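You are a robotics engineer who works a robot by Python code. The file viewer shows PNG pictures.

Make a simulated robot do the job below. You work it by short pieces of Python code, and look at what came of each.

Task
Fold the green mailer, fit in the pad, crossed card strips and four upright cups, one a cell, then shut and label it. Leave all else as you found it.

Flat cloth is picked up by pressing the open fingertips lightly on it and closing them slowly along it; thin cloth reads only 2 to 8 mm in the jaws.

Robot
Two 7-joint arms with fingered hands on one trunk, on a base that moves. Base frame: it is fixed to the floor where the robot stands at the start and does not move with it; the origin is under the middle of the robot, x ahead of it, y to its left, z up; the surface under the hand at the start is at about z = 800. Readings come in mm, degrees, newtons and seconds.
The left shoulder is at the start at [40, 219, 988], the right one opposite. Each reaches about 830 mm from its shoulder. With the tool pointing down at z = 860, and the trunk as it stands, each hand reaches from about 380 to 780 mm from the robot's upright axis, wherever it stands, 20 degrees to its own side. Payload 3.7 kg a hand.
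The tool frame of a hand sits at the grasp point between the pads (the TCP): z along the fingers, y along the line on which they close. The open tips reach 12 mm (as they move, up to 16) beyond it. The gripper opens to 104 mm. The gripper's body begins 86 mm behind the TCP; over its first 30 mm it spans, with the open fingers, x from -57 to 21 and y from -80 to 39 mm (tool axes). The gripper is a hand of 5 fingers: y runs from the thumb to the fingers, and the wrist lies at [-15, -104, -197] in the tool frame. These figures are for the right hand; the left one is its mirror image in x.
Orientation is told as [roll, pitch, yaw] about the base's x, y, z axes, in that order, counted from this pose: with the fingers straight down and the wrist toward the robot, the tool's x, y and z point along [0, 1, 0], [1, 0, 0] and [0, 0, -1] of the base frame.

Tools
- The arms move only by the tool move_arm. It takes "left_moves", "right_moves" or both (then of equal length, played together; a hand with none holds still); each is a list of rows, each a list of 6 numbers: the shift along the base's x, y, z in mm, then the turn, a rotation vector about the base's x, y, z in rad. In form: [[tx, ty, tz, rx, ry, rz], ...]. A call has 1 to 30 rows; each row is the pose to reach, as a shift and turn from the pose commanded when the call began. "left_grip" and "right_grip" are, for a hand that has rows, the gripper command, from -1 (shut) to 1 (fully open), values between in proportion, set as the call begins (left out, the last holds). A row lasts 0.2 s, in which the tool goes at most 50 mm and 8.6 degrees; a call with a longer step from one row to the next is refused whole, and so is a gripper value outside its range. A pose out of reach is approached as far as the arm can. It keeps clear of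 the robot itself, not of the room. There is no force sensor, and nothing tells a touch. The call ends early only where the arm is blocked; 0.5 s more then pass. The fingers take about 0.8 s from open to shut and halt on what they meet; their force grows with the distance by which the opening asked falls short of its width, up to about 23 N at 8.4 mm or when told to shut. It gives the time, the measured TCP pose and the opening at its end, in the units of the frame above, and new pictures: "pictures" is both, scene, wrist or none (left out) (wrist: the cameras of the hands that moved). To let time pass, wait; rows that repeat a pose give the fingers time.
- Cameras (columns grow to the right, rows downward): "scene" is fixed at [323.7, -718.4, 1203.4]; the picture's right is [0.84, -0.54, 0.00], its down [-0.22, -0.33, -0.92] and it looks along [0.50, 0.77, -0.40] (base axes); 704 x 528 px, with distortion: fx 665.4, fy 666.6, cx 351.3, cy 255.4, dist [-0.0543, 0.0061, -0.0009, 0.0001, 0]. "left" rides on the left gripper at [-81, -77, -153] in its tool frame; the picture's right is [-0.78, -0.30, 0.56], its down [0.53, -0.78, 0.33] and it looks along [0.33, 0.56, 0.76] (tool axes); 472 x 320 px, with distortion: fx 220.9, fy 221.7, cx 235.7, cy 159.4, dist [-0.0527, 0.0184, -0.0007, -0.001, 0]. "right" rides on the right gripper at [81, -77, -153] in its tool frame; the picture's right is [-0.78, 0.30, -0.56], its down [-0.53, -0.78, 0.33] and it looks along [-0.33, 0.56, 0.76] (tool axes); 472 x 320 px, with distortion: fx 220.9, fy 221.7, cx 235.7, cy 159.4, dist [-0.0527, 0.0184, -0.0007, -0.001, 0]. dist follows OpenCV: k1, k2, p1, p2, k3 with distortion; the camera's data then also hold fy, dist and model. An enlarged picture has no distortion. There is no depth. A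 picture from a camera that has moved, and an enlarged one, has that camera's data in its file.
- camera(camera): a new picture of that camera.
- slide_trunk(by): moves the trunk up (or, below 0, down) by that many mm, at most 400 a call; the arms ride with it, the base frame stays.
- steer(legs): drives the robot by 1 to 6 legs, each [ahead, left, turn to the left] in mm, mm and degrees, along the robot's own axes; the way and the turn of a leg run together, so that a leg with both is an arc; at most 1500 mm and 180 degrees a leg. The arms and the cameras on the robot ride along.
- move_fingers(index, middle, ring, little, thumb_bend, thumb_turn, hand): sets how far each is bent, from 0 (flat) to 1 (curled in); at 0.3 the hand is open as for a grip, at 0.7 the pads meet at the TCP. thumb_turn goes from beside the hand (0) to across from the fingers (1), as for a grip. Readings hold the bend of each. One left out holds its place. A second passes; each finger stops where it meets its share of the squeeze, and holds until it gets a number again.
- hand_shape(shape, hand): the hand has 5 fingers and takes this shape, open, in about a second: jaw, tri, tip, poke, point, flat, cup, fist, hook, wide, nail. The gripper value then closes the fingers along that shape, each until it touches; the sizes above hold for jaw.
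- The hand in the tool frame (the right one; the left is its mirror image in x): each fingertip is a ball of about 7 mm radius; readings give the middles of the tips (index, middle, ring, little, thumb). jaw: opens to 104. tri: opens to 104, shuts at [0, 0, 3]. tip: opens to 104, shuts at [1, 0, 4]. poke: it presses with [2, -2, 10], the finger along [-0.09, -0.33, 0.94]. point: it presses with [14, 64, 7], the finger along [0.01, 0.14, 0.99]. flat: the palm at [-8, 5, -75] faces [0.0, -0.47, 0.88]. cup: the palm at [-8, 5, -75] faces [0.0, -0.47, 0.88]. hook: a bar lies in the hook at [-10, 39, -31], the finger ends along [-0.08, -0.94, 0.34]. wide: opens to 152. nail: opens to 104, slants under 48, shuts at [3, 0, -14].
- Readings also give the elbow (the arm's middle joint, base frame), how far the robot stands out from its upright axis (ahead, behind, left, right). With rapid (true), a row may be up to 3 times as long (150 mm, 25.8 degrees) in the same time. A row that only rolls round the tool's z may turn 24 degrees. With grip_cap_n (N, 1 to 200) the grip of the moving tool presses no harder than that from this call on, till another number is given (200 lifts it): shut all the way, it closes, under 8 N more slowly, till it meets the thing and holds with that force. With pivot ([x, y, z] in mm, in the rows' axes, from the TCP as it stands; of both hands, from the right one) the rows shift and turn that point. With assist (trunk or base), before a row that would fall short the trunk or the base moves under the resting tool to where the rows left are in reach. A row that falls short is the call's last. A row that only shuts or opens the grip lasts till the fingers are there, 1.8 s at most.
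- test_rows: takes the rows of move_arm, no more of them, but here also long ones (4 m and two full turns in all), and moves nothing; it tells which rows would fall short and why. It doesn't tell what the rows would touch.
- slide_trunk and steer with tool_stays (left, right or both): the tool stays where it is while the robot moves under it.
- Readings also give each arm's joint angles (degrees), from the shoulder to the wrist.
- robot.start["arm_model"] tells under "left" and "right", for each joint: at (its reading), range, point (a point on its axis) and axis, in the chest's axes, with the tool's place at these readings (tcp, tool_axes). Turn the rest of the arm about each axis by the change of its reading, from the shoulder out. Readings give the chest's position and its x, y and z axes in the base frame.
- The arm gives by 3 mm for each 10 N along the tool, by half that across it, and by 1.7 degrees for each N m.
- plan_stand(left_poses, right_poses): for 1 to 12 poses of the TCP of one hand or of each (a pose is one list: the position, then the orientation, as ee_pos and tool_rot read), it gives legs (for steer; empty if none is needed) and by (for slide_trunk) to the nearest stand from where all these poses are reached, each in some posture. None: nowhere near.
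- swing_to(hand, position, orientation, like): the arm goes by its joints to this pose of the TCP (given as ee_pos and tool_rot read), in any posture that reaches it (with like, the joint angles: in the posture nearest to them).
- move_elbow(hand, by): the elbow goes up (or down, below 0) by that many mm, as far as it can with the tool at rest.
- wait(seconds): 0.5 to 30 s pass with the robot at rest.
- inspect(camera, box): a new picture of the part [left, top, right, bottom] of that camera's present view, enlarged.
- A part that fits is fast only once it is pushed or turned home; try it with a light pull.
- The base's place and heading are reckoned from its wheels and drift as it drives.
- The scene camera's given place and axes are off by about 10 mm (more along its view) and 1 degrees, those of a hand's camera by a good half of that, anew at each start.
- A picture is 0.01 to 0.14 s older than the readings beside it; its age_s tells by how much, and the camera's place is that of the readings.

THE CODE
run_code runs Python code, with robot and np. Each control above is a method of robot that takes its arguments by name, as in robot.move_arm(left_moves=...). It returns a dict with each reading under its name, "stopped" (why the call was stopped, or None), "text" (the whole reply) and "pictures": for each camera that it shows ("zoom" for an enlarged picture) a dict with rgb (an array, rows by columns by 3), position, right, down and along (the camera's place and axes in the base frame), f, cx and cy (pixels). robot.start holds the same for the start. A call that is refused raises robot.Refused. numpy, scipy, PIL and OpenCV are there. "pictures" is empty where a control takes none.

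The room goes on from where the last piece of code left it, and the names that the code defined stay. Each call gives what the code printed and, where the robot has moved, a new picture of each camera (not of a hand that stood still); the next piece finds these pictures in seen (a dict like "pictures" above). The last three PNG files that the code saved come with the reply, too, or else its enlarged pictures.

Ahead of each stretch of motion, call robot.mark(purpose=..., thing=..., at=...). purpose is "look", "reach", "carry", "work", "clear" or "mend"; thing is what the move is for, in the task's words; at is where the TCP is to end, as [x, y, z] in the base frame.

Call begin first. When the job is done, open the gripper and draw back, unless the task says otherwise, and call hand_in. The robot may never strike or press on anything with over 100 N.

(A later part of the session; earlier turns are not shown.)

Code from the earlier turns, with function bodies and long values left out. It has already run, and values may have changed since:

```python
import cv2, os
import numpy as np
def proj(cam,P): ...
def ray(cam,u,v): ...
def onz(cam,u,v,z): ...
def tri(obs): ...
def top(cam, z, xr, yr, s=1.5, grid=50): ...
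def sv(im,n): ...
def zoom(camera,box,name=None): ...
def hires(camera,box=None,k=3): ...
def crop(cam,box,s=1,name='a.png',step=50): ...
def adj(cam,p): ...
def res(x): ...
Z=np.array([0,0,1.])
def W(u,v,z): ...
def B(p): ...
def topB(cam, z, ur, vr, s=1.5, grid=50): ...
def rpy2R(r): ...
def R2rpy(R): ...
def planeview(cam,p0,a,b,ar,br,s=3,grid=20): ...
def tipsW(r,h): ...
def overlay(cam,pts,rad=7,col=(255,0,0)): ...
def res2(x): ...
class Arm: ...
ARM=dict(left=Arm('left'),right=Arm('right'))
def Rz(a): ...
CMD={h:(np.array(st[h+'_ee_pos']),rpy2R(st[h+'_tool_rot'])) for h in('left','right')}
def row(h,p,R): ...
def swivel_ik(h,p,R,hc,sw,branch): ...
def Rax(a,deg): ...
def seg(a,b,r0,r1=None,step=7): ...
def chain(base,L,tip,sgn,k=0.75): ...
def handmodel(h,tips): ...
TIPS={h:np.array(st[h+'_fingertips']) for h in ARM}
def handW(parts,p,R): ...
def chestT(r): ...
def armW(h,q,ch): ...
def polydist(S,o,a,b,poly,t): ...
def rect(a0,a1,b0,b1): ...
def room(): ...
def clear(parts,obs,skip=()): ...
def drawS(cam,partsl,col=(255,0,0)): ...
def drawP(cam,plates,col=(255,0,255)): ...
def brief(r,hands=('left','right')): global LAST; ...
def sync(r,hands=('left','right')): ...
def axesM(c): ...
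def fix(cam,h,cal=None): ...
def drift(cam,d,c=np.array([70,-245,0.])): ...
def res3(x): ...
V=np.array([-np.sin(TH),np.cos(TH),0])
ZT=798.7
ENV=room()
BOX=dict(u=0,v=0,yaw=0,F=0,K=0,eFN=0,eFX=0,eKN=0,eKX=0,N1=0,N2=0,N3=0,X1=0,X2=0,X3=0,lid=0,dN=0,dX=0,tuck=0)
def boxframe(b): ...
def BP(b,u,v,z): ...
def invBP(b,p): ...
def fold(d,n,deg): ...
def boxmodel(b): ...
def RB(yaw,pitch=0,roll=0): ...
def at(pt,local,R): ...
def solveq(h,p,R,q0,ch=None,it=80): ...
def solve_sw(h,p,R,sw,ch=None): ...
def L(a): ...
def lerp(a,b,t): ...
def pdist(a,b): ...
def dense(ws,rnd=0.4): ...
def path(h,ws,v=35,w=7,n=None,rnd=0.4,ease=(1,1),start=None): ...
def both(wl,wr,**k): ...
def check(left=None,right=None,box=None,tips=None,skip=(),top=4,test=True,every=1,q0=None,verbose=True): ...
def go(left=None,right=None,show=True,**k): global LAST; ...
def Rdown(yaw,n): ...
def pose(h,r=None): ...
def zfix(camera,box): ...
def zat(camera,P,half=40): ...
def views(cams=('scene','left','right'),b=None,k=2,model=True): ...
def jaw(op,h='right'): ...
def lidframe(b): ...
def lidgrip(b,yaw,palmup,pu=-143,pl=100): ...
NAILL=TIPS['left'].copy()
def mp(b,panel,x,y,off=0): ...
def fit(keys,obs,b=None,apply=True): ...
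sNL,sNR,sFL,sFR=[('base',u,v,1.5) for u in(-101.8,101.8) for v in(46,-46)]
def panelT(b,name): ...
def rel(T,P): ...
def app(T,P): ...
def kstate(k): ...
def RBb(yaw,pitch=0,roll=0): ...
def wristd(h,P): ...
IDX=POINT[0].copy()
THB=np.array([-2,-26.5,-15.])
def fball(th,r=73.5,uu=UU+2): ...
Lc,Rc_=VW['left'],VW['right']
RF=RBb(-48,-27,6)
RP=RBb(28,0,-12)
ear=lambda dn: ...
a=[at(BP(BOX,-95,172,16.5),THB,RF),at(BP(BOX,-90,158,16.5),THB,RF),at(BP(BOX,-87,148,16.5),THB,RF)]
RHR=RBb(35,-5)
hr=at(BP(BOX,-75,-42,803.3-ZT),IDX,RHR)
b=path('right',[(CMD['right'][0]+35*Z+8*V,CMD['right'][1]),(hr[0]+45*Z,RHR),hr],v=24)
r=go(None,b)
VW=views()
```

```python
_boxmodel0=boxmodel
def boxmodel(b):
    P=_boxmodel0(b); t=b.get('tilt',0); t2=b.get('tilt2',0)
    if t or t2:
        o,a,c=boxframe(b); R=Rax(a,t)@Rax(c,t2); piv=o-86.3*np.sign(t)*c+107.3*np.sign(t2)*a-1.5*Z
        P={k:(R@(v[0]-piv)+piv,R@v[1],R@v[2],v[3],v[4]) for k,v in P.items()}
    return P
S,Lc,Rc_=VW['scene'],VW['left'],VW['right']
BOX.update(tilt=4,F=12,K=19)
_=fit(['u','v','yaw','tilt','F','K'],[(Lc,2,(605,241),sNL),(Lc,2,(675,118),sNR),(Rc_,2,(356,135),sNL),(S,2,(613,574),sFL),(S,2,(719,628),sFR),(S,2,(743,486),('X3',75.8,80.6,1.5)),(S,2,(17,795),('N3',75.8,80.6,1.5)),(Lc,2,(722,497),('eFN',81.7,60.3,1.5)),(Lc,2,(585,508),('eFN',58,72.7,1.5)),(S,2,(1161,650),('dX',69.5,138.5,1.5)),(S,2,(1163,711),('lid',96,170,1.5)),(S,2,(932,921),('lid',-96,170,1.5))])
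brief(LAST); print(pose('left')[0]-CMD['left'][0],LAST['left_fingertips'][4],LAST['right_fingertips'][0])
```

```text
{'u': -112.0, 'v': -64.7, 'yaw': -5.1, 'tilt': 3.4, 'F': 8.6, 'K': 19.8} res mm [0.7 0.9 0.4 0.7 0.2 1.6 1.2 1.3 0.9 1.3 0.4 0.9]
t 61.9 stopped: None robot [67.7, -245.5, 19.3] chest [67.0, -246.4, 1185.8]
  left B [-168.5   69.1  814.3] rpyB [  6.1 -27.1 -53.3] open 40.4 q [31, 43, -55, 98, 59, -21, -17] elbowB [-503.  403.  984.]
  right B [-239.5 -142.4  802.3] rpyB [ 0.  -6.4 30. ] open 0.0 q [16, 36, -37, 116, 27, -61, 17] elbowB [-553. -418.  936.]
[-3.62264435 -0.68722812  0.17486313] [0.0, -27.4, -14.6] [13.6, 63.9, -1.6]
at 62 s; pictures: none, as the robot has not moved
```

```python
BOX.update(tilt=0,F=20)
def fpush(th,uu,r=66,off=9.5,b=None): return mp(dict(b or BOX,F=th),'F',uu,r,-off)
ths=[30,42,54,66,78,90,100,108,112]; us=np.linspace(-85,-45,len(ths))
a=[at(fpush(t,u),THB,RF) for t,u in zip(ths,us)]
hr=(CMD['right'][0]-1*Z,CMD['right'][1])
wl,_=check(a,[hr]*len(a),[dict(BOX,F=t) for t in ths],top=6,skip=['base','table'],test=True)
robot.mark(purpose='work',thing='front wall of the green mailer',at=L(a[-1][0]))
r=go(a,[hr]); print(invBP(BOX,tipsW(r,'left'))[[0,4]].round(1),r['left_fingertips'][4])
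BOX.update(F=112); VW=views()
```

```text
9 rows; closest: [(1.9, 'l:thumb_tip', 'F', 0), (3.6, 'l:thumb', 'F', 0), (7.3, 'l:thumb', 'eFN', 0), (7.4, 'l:middle', 'F', 3), (11.8, 'l:ring', 'F', 0), (13.4, 'r:thumb', 'N1', 0)]
  arm: [(100.5, 'l:index_tip', 'r:index', 8), (100.8, 'l:index', 'r:index', 8), (142.6, 'l:index', 'r:index_tip', 0)]
   left q [38, 28, -52, 94, 48, -33, -7] elbow [-452.  335.  969.]
   right q [16, 35, -38, 114, 27, -62, 17] elbow [-552. -411.  936.]
   ['every row is in reach']
t 64.2 stopped: None robot [67.7, -245.4, 19.3] chest [69.6, -243.9, 1187.0]
  left B [-128.8   -7.9  863.3] rpyB [  7.  -26.2 -54.1] open 40.9 q [38, 29, -52, 95, 47, -34, -8] elbowB [-452.  340.  969.]
  right B [-234.9 -145.   805.8] rpyB [ 0.1 -7.4 28.8] open 96.1 q [15, 36, -36, 116, 26, -60, 18] elbowB [-556. -414.  937.]
   left lag [ 0.9  4.9 -0.6] deg 1.2 tipsB [[-120.8, -25.0, 887.8], [-140.0, 12.7, 903.7], [-132.8, 28.3, 911.9], [-128.1, 39.4, 918.5], [-147.3, 20.2, 861.1]]
   right lag [ 4.8 -1.7  9.3] deg 2.5 tipsB [[-187.0, -104.0, 813.5], [-242.7, -160.7, 861.7], [-239.0, -175.6, 867.3], [-233.5, -187.0, 871.0], [-219.8, -115.5, 836.7]]
[[-12.2  38.7  89.1]
 [-42.6  81.5  62.4]] [3.1, -31.1, -12.6]
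at 64 s; pictures: scene, right, left, a.png, b.png, c.png
```

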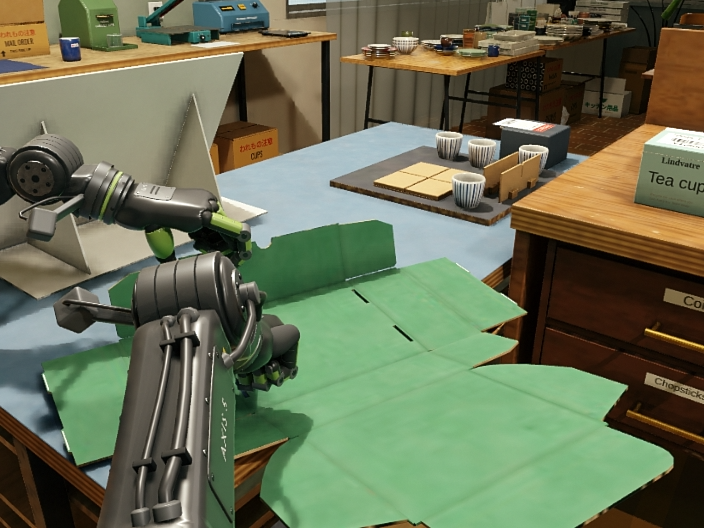

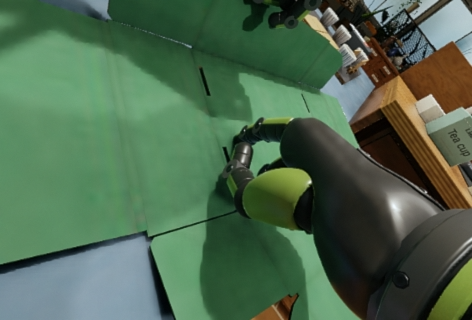

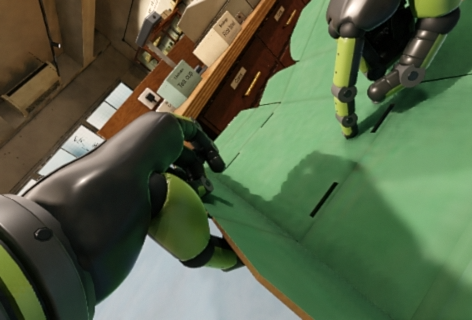

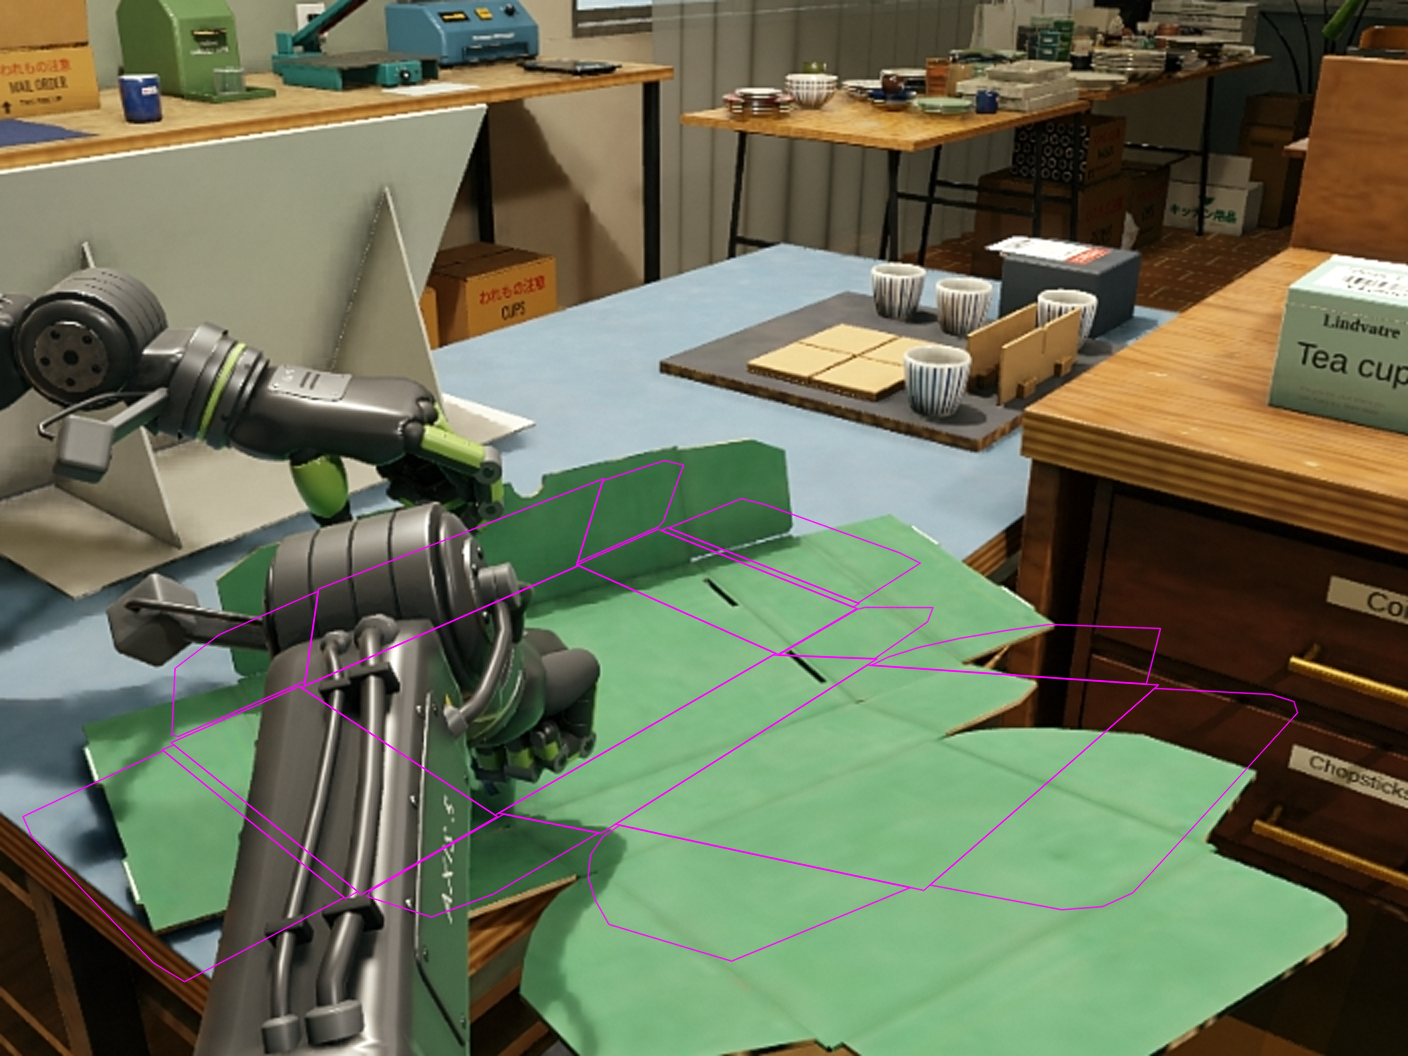

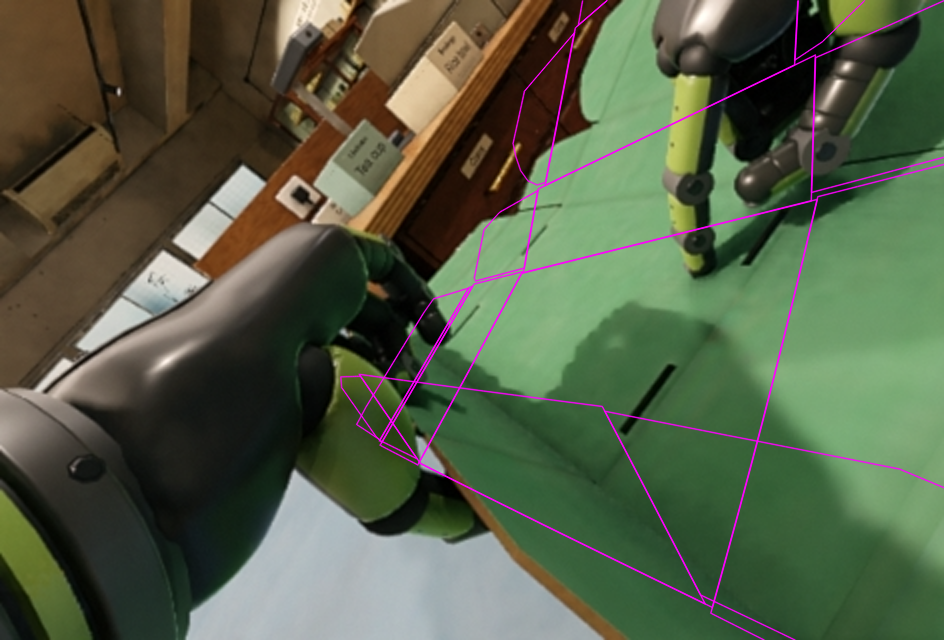

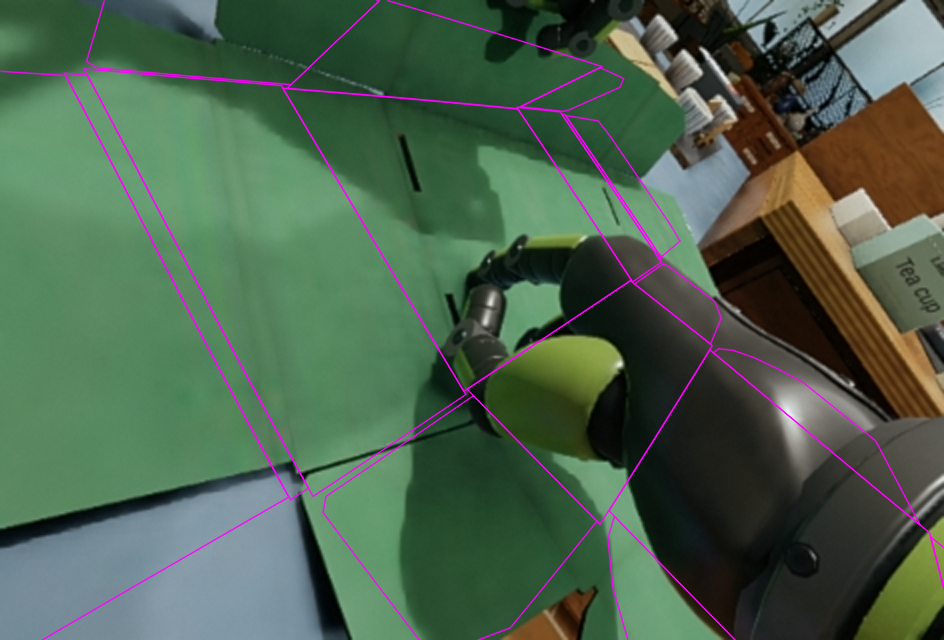

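```python
S,Lc,Rc_=VW['scene'],VW['left'],VW['right']
BOX.update(tilt=5,F=70,K=18,yaw=-25,u=-110,v=-90)
_=fit(['u','v','yaw','tilt','F','K','lid'],[(Lc,2,(648,399),sNL),(Lc,2,(765,237),sNR),(Rc_,2,(410,163),sNL),(S,2,(720,592),sFL),(S,2,(806,666),sFR),(S,2,(891,515),('X3',75.8,80.6,1.5)),(S,2,(1053,624),('X3',75.8,-80.6,1.5)),(S,2,(84,725),('N3',75.8,80.6,1.5)),(S,2,(151,928),('N3',75.8,-80.6,1.5)),(S,2,(783,449),('eFX',81.7,60.3,1.5)),(S,2,(752,440),('eFX',58,72.7,1.5)),(S,2,(217,581),('eFN',81.7,60.3,1.5)),(S,2,(1256,771),('dX',69.5,138.5,1.5)),(S,2,(1216,848),('lid',96,170,1.5)),(S,2,(830,1046),('lid',-96,170,1.5)),(S,2,(1036,680),('eKX',81.7,60.3,1.5))])
for h in ARM: print(h,[(d,k,o) for d,k,o in clear(handW(handmodel(h,TIPS[h]),*pose(h)),boxmodel(BOX))[:4]])
print(rel(panelT(BOX,'F'),(tipsW(LAST,'left')[4],np.eye(3)))[0], invBP(BOX,tipsW(LAST,'right')[0]))
def com(b):
    m=0;c=0
    for o,a,d,poly,_ in boxmodel(b).values():
        p=np.array(poly,float);q=np.roll(p,-1,0);cr=p[:,0]*q[:,1]-q[:,0]*p[:,1];A=cr.sum()/2;g=((p+q)*cr[:,None]).sum(0)/(6*A)
        m+=abs(A);c=c+abs(A)*(o+g[0]*a+g[1]*d)
    return c/m
print('com',B(com(BOX)),'corners',[B(mp(BOX,'base',x,y)).round(0) for x in(-107,107) for y in(-86,86)])
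VW=views(('scene','left'))
z=zfix('left',[120,130,340,300]); sv(cv2.resize(z['rgb'],None,fx=2,fy=2,interpolation=cv2.INTER_CUBIC),'c.png')
```

```text
{'u': -100.3, 'v': -108.7, 'yaw': -20.6, 'tilt': 4.9, 'F': 69.0, 'K': 21.7, 'lid': -3.3} res mm [3.1 3.  1.4 0.7 0.4 2.4 2.1 3.1 3.8 0.4 1.9 0.8 0.2 1.1 0.6 0.5]
left [(-3.9, 'thumb_tip', 'F'), (-2.2, 'thumb', 'eFN'), (-2.1, 'thumb', 'F'), (2.8, 'ring', 'F')]
right [(-0.4, 'index_tip', 'base'), (5.1, 'index', 'base'), (18.4, 'index_tip', 'N1'), (19.8, 'index', 'N1')]
[-89.26904832  49.43160054  -5.1022216 ] [-82.81522786 -26.15477209  14.83591243]
com [-129.78567618 -187.14983621  826.2129113 ] corners [array([-231., -152.,  800.]), array([-171.,    9.,  815.]), array([ -30., -227.,  800.]), array([ 30., -66., 815.])]
at 64 s; pictures: a.png, b.png, c.png
```

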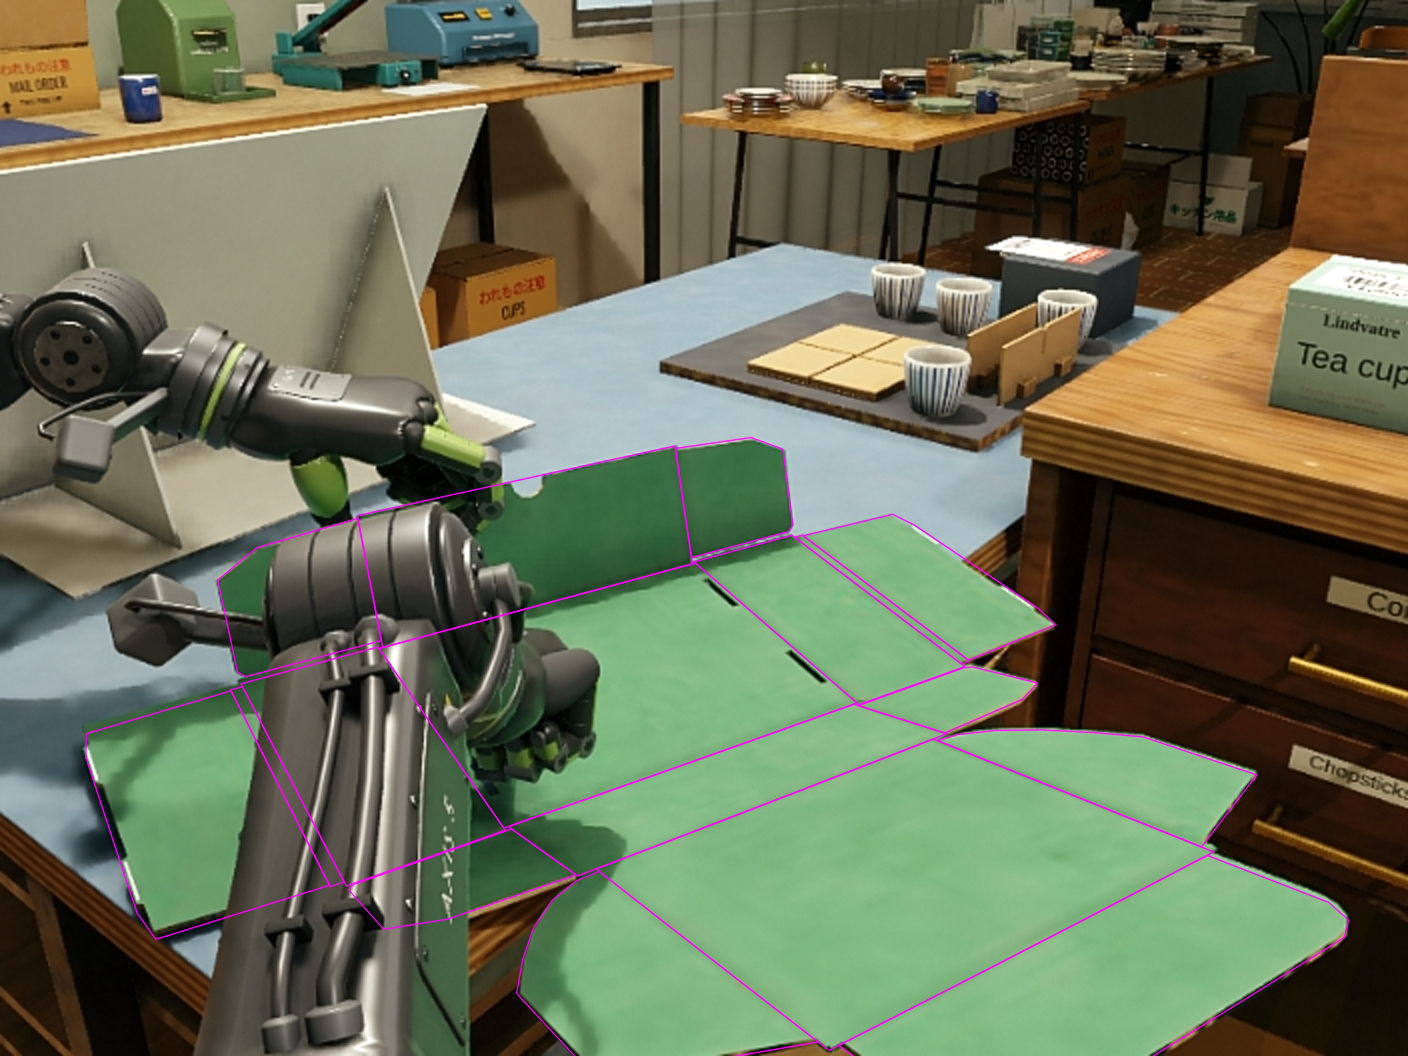

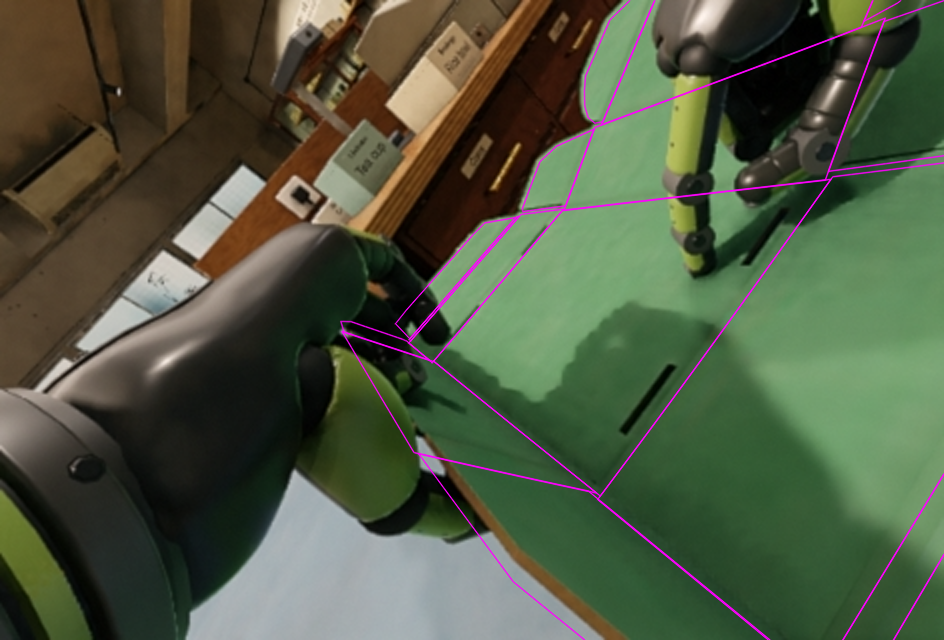

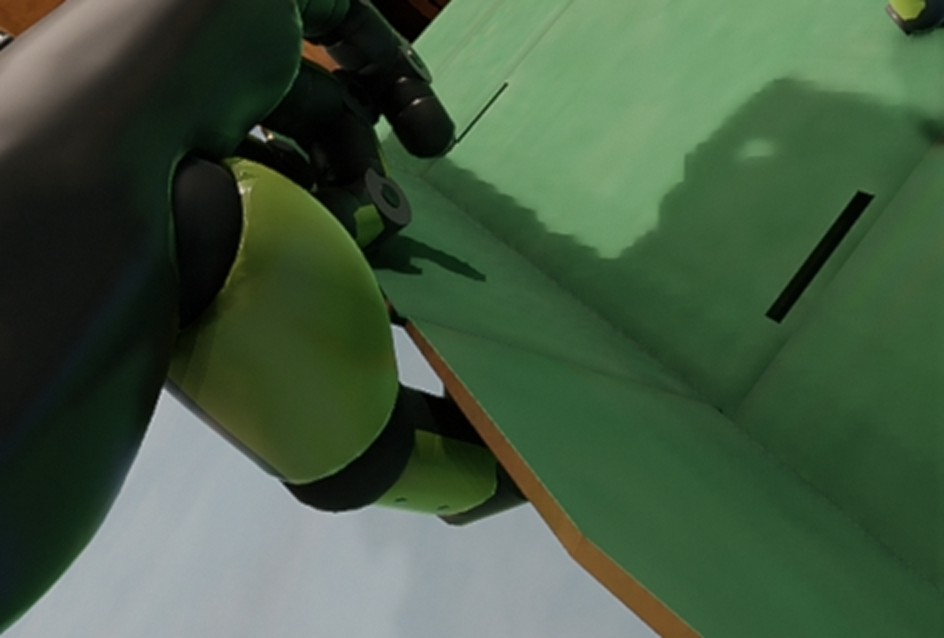

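```python
def fpush(th,uu,r=66,off=9.5,b=None): return mp(dict(b or BOX,F=th),'F',uu,r,-off)
bb=dict(BOX,tilt=1.5)
st_=[(66,54,3.5),(58,60,2),(48,65,1),(38,66,0),(30,66,0)]
a=[at(fpush(t,-89,r_,b=dict(BOX,tilt=tl)),THB,RF) for t,r_,tl in st_]
print(B(a[0][0]),B(pose('left')[0]))
wl,_=check(a,None,[dict(BOX,F=t,tilt=tl) for t,r_,tl in st_],top=5,skip=['base','table'],test=False)
robot.mark(purpose='mend',thing='front wall of the green mailer',at=L(a[-1][0]))
r=go(a); brief(r,['right']); print(pose('right')[0]-CMD['right'][0])
BOX.update(tilt=0,F=45); VW=views()
```

```text
[-122.73997256    6.87944866  856.91264509] [-128.84712382   -7.92263089  863.3       ]
5 rows; closest: [(-3.3, 'l:middle', 'F', 0), (4.2, 'l:thumb', 'eFN', 4), (6.3, 'l:middle_tip', 'F', 0), (6.5, 'l:thumb', 'F', 4), (6.9, 'l:thumb_tip', 'F', 4)]
  arm: [(118.5, 'l:index', 'r:index', 0), (119.0, 'l:index_tip', 'r:index', 0)]
   left q [39, 34, -57, 86, 66, -23, -24] elbow [-454.  362.  983.]
t 66.4 stopped: None robot [67.7, -245.4, 19.3] chest [69.8, -244.2, 1187.0]
  left B [-111.    37.8  825. ] rpyB [  6.1 -27.  -53.3] open 38.7 q [39, 34, -56, 87, 64, -24, -22] elbowB [-456.  363.  986.]
   left lag [-0.4 -1.4  1.1] deg 0.1 tipsB [[-102.8, 21.2, 849.8], [-122.7, 60.5, 865.3], [-115.1, 74.9, 872.9], [-110.5, 86.2, 879.2], [-132.1, 59.8, 826.5]]
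t 66.4 stopped: None robot [67.7, -245.4, 19.3] chest [69.8, -244.2, 1187.0]
  right B [-238.6 -141.8  800.1] rpyB [ 0.1 -6.2 30. ] open 0.1 q [16, 36, -37, 116, 27, -61, 17] elbowB [-554. -413.  938.]
[0.58393057 1.83794009 3.55105975]
at 66 s; pictures: scene, right, left, a.png, b.png, c.png
```

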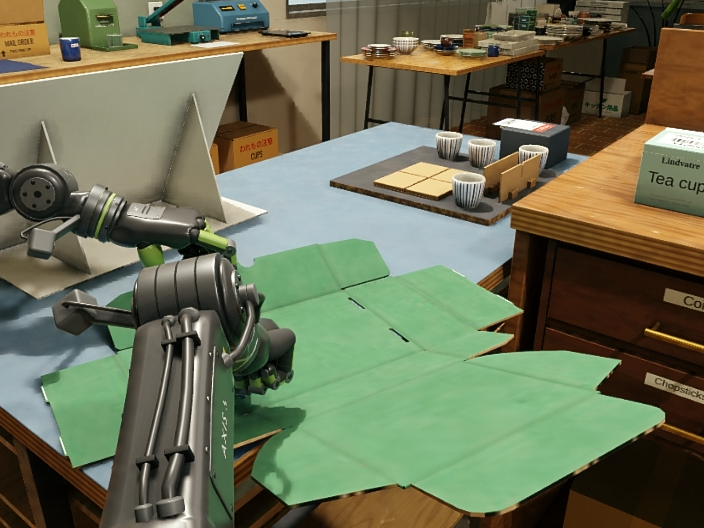

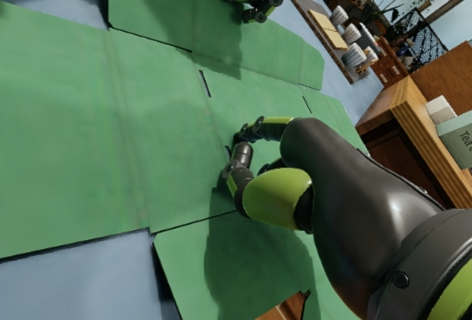

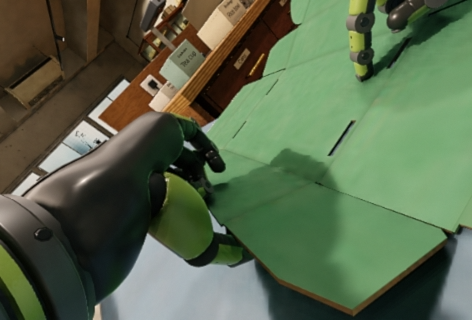

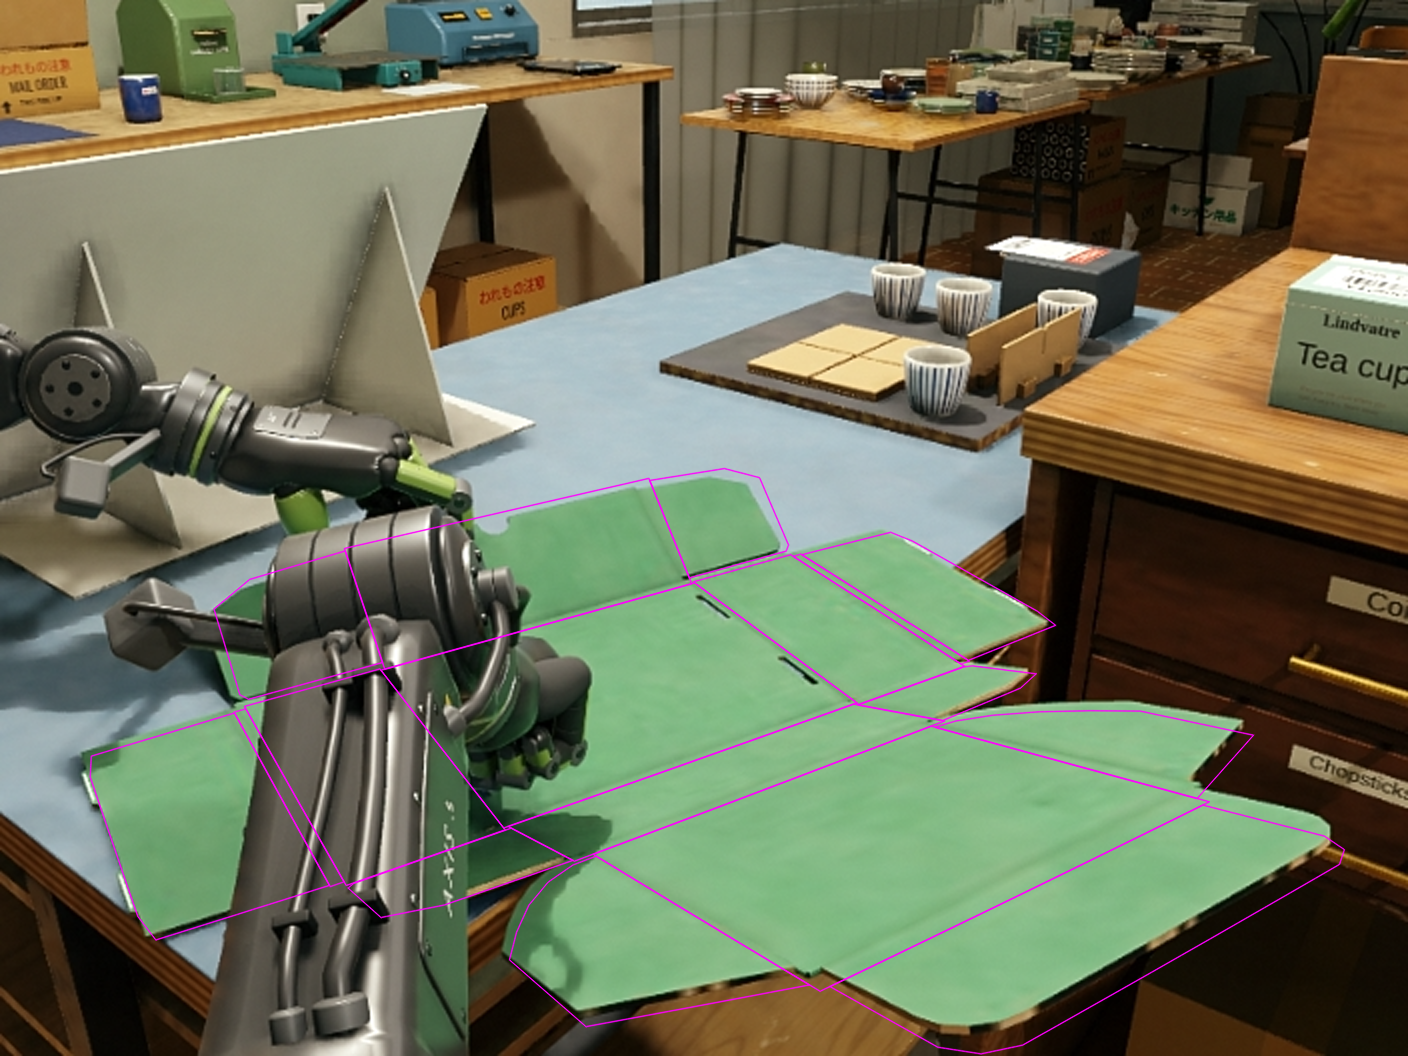

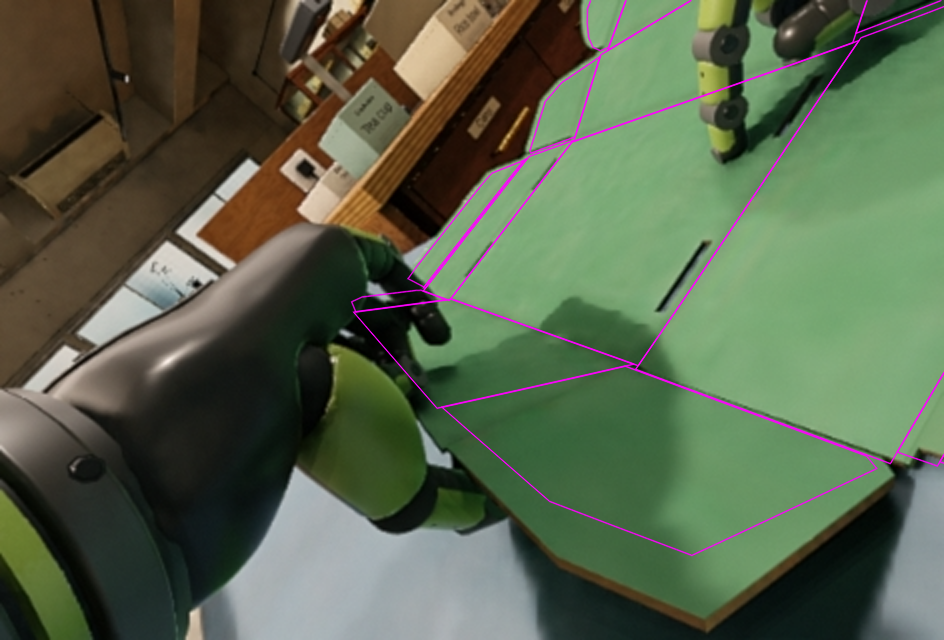

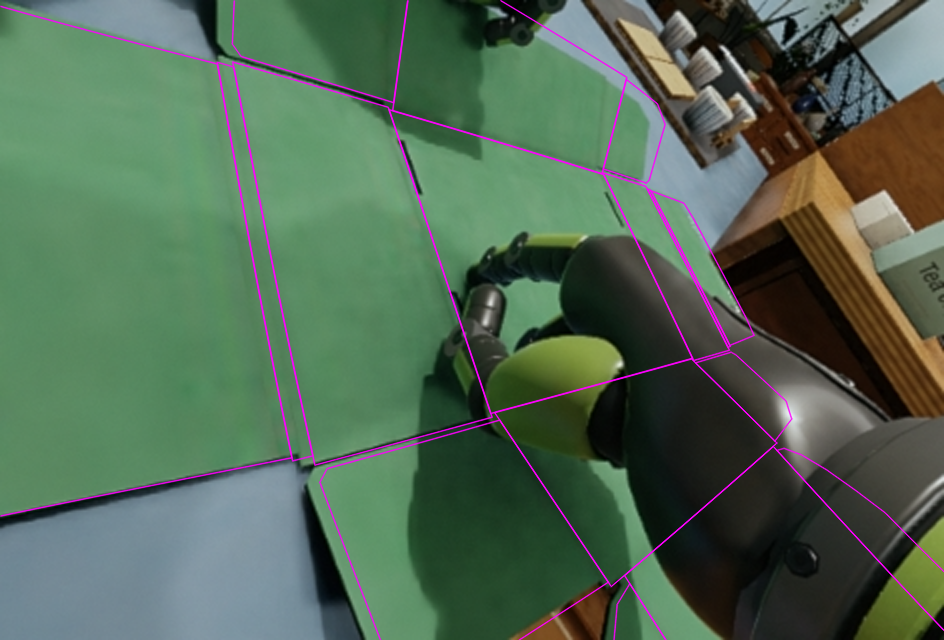

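```python
S,Lc,Rc_=VW['scene'],VW['left'],VW['right']
BOX.update(F=38)
_=fit(['u','v','yaw','F','K','lid'],[(Lc,2,(683,276),sNL),(Lc,2,(799,106),sNR),(Rc_,2,(412,167),sNL),(S,2,(714,606),sFL),(S,2,(798,671),sFR),(S,2,(885,531),('X3',75.8,80.6,1.5)),(S,2,(1046,622),('X3',75.8,-80.6,1.5)),(S,2,(82,751),('N3',75.8,80.6,1.5)),(S,2,(145,932),('N3',75.8,-80.6,1.5)),(S,2,(745,484),('eFX',81.7,60.3,1.5)),(S,2,(710,477),('eFX',58,72.7,1.5)),(Lc,2,(707,618),('eFN',81.7,60.3,1.5)),(Lc,2,(557,556),('eFN',58,72.7,1.5)),(S,2,(1242,720),('dX',69.5,138.5,1.5)),(S,2,(808,973),('lid',-96,170,1.5)),(S,2,(1027,669),('eKX',81.7,60.3,1.5))])
print(clear(handW(handmodel('left',TIPS['left']),*pose('left')),boxmodel(BOX))[:4], rel(panelT(BOX,'F'),(tipsW(LAST,'left')[4],np.eye(3)))[0],B(com(BOX)))
z=zfix('left',[160,150,330,300]); sv(cv2.resize(z['rgb'],None,fx=2,fy=2,interpolation=cv2.INTER_CUBIC),'a.png')
z=zfix('scene',[90,220,300,350]); sv(z['rgb'],'b.png')
```

```text
{'u': -102.6, 'v': -105.5, 'yaw': -20.4, 'F': 35.2, 'K': 22.3, 'lid': -2.6} res mm [2.6 2.2 1.7 0.6 0.7 1.5 1.4 1.7 2.6 1.9 1.5 0.7 1.7 0.7 0.5 0.5]
[(1.6, 'thumb', 'eFN'), (3.3, 'thumb_tip', 'F'), (4.1, 'thumb', 'F'), (4.7, 'middle', 'F')] [-85.14685775  62.92544763 -12.25756201] [-130.03824877 -179.38751358  825.13885067]
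at 66 s; pictures: a.png, b.png
```

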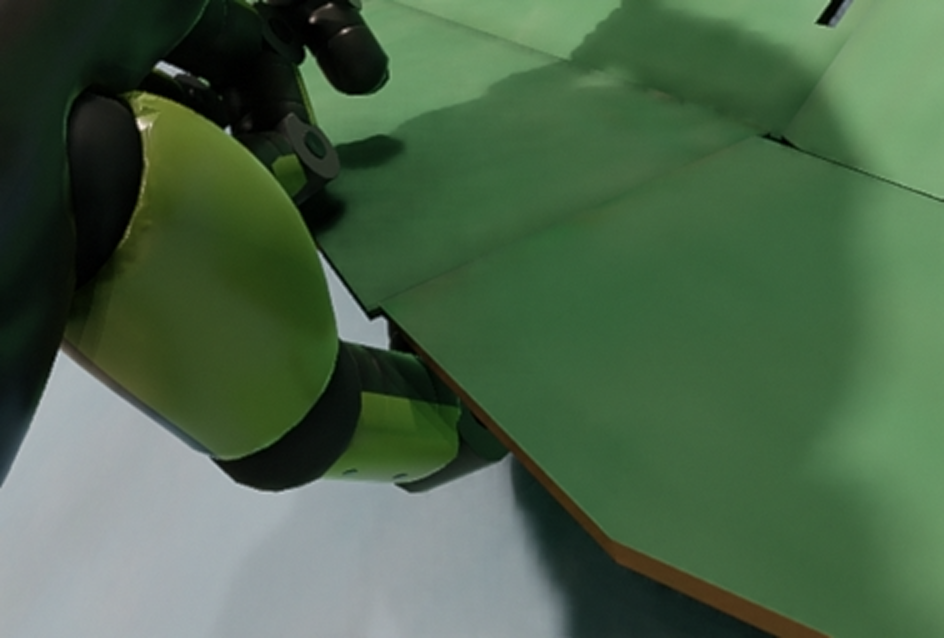

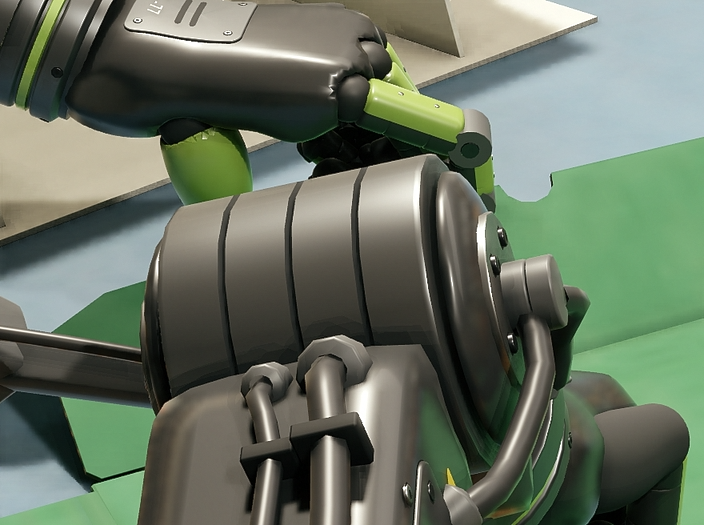

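```python
o_,a_,d_,_,_=boxmodel(BOX)['F']; p0,R0_=CMD['left']
R1=RB(-48,-22,8)
a=path('left',[(p0+25*d_-8*a_+3*Z,R0_),(p0+48*d_-40*a_+14*Z-8*V,R1)],v=25)
wl,_=check(a,None,BOX,top=4,skip=['base','table'])
print(clear(handW(handmodel('left',TIPS['left']),*a[-1]),boxmodel(dict(BOX,F=55)))[:3])
if min(w[0] for w in wl if w[2]=='stand')>18:
    robot.mark(purpose='clear',thing='front wall of the green mailer',at=L(a[-1][0]))
    r=go(a); VW=views(('scene','left'))
```

```text
5 rows; closest: [(4.2, 'l:thumb_tip', 'F', 0), (5.7, 'l:thumb', 'F', 0), (6.9, 'l:middle', 'F', 0), (8.4, 'l:thumb', 'eFN', 0)]
  arm: [(32.3, 'l:fore', 'stand', 2), (42.1, 'l:wrist', 'stand', 4), (143.5, 'l:index', 'r:index', 0)]
   left q [36, 41, -50, 101, 47, -36, -2] elbow [-477.  395.  992.]
   ['every row is in reach']
[(24.9, 'index_tip', 'F'), (26.0, 'index', 'F'), (35.6, 'index_tip', 'eFN')]
t 67.9 stopped: None robot [67.7, -245.5, 19.3] chest [69.4, -244.2, 1187.0]
  left B [-137.8   81.6  866.5] rpyB [  8.1 -21.9 -48.2] open 40.3 q [35, 40, -49, 102, 46, -37, -2] elbowB [-481.  394.  991.]
   left lag [-3.3 -0.3  0.9] deg 0.2 tipsB [[-127.0, 63.8, 889.5], [-150.3, 99.3, 908.9], [-143.9, 113.8, 917.7], [-140.2, 124.9, 924.8], [-160.6, 102.1, 869.7]]
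at 68 s; pictures: scene, left, a.png, b.png
```

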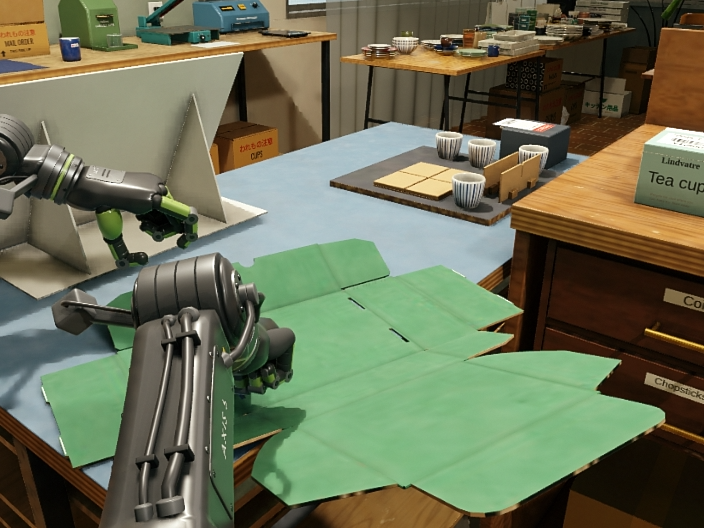

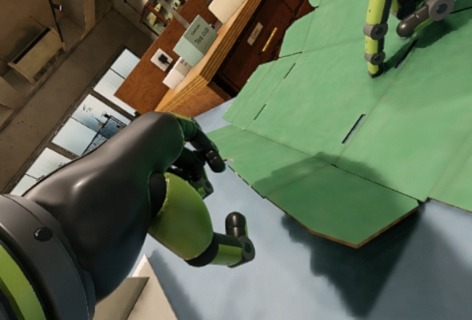

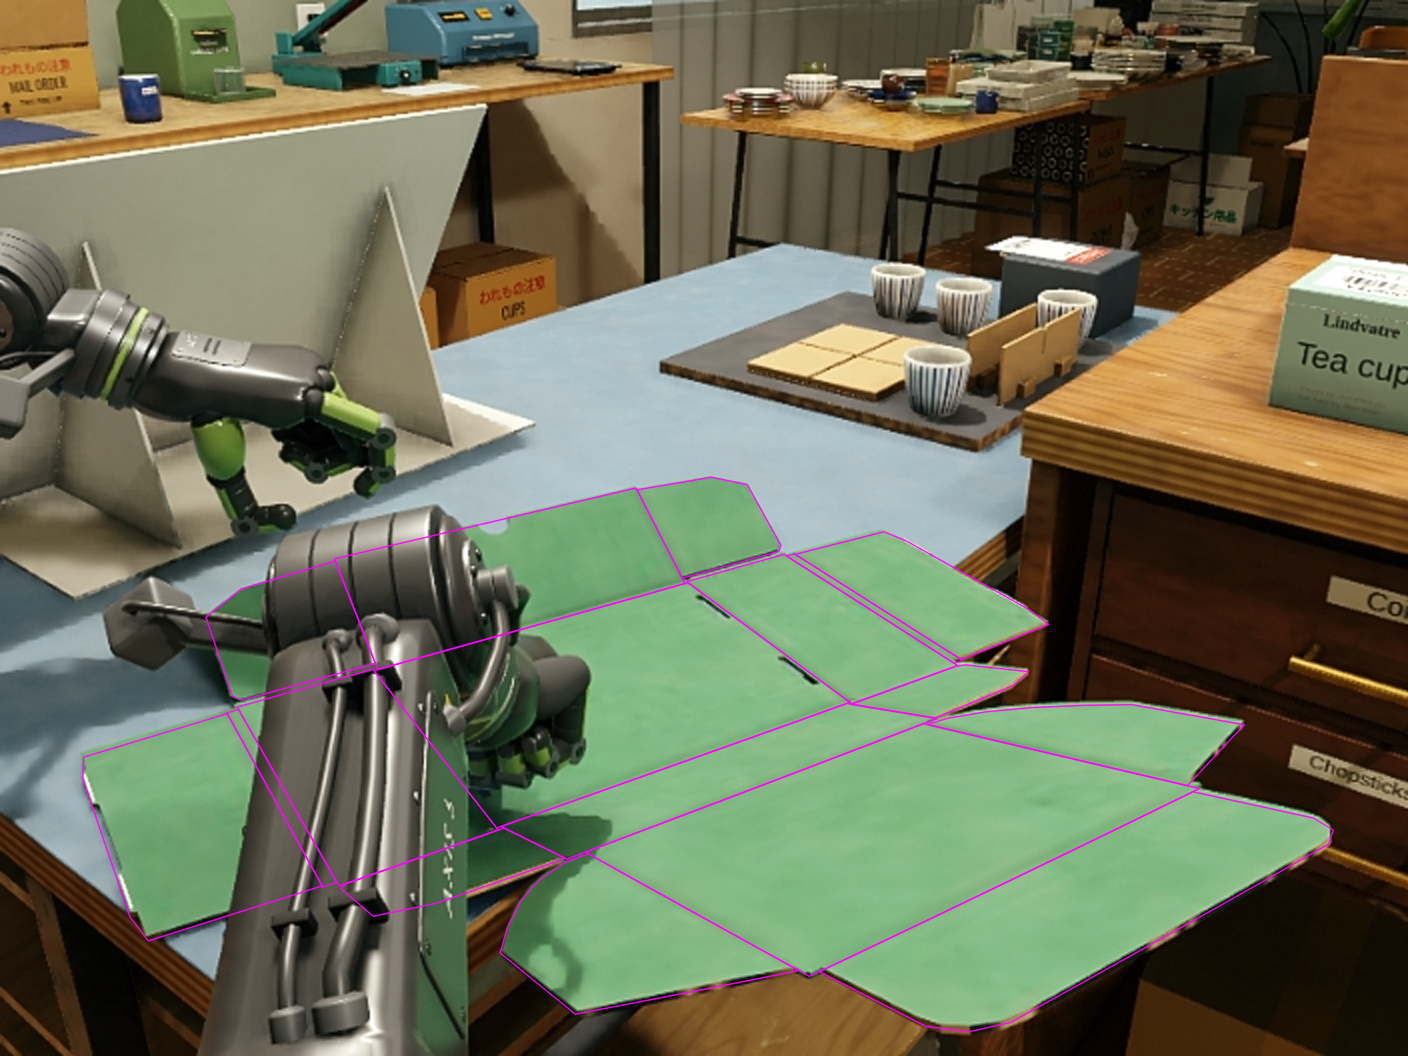

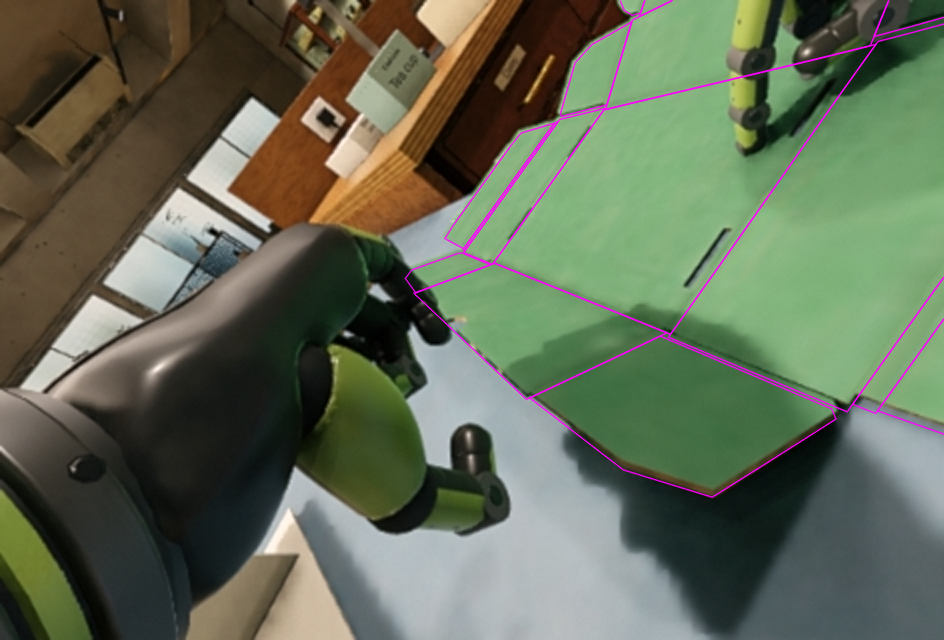

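```python
NOPEN=NAILL.copy(); NOPEN[0]=[0.2,58.3,2.8]; NOPEN[4]=[-1.2,-58.9,1.8]; LI=NOPEN[0]
piv=tipsW(LAST,'right')[0]
def turned(b,ang,piv):
    o=boxframe(b)[0]; o2=Rz(ang)@(o-piv)+piv; x=B(o2); return dict(b,u=x[0],v=x[1],yaw=b['yaw']+ang)
def notch(b,du=0,r=76,dz=-8): return mp(b,'F',du,r)+dz*Z
RN=RB(-35,0)
a=path('left',[at(notch(BOX,-10,105,25),LI,RN),at(notch(BOX,0,96,-19),LI,RN),at(notch(BOX,0,75.5,-7),LI,RN)],v=22)
wl,q=check(a,None,BOX,top=5,skip=['base','table'],tips=dict(left=NOPEN))
angs=[3,9,16,23,30,37,43,47]; bs=[turned(BOX,x,piv) for x in angs]
a2=[at(notch(x,-4,74.5,-7),LI,RB(-35+0.3*g,0)) for x,g in zip(bs,angs)]
wl,q=check(a2,None,bs,top=7,skip=['base','table'],tips=dict(left=NOPEN),q0=q,test=False)
print(bs[-1]['u'],bs[-1]['v'],bs[-1]['yaw'],B(com(bs[-1])))
def boxenv(b):
    pts={k:np.array([np.r_[o+x*a+y*c,1.5] for x,y in poly]) for k,(o,a,c,poly,_) in boxmodel(b).items()}
    return clear(pts,ENV,['table'])[:3]
print(boxenv(bs[-1]))
```

```text
8 rows; closest: [(-8.2, 'l:index', 'F', 7), (-2.8, 'l:index_tip', 'F', 7), (1.1, 'l:fore', 'stand', 3), (17.8, 'l:thumb', 'F', 7), (18.5, 'l:thumb', 'eFN', 7)]
  arm: [(1.1, 'l:fore', 'stand', 3), (37.5, 'l:wrist', 'stand', 1), (170.5, 'l:cam', 'r:palm', 7)]
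   left q [50, 25, -53, 81, 47, -62, 7] elbow [-405.  320. 1007.]
   ['every row is in reach']
8 rows; closest: [(-8.2, 'l:index', 'F', 0), (-2.8, 'l:index_tip', 'F', 0), (12.5, 'r:index_tip', 'N1', 7), (12.7, 'r:index', 'N1', 7), (13.4, 'r:thumb', 'N1', 0), (17.1, 'r:thumb_tip', 'N1', 0), (20.5, 'l:middle', 'F', 0)]
  arm: [(27.3, 'l:fore', 'stand', 0), (142.9, 'l:cam', 'r:cam', 7), (173.7, 'l:cam', 'r:palm', 0)]
   left q [31, 42, -51, 121, 28, -74, 39] elbow [-501.  403.  983.]
-123.93551630358753 -38.54244502047652 26.641225551709454 [ -88.60467636 -108.96382627  825.13885067]
[(66.8, 'eFX', 'standfoot'), (66.9, 'dX', 'cab'), (70.7, 'X3', 'standfoot')]
at 68 s; pictures: scene
```

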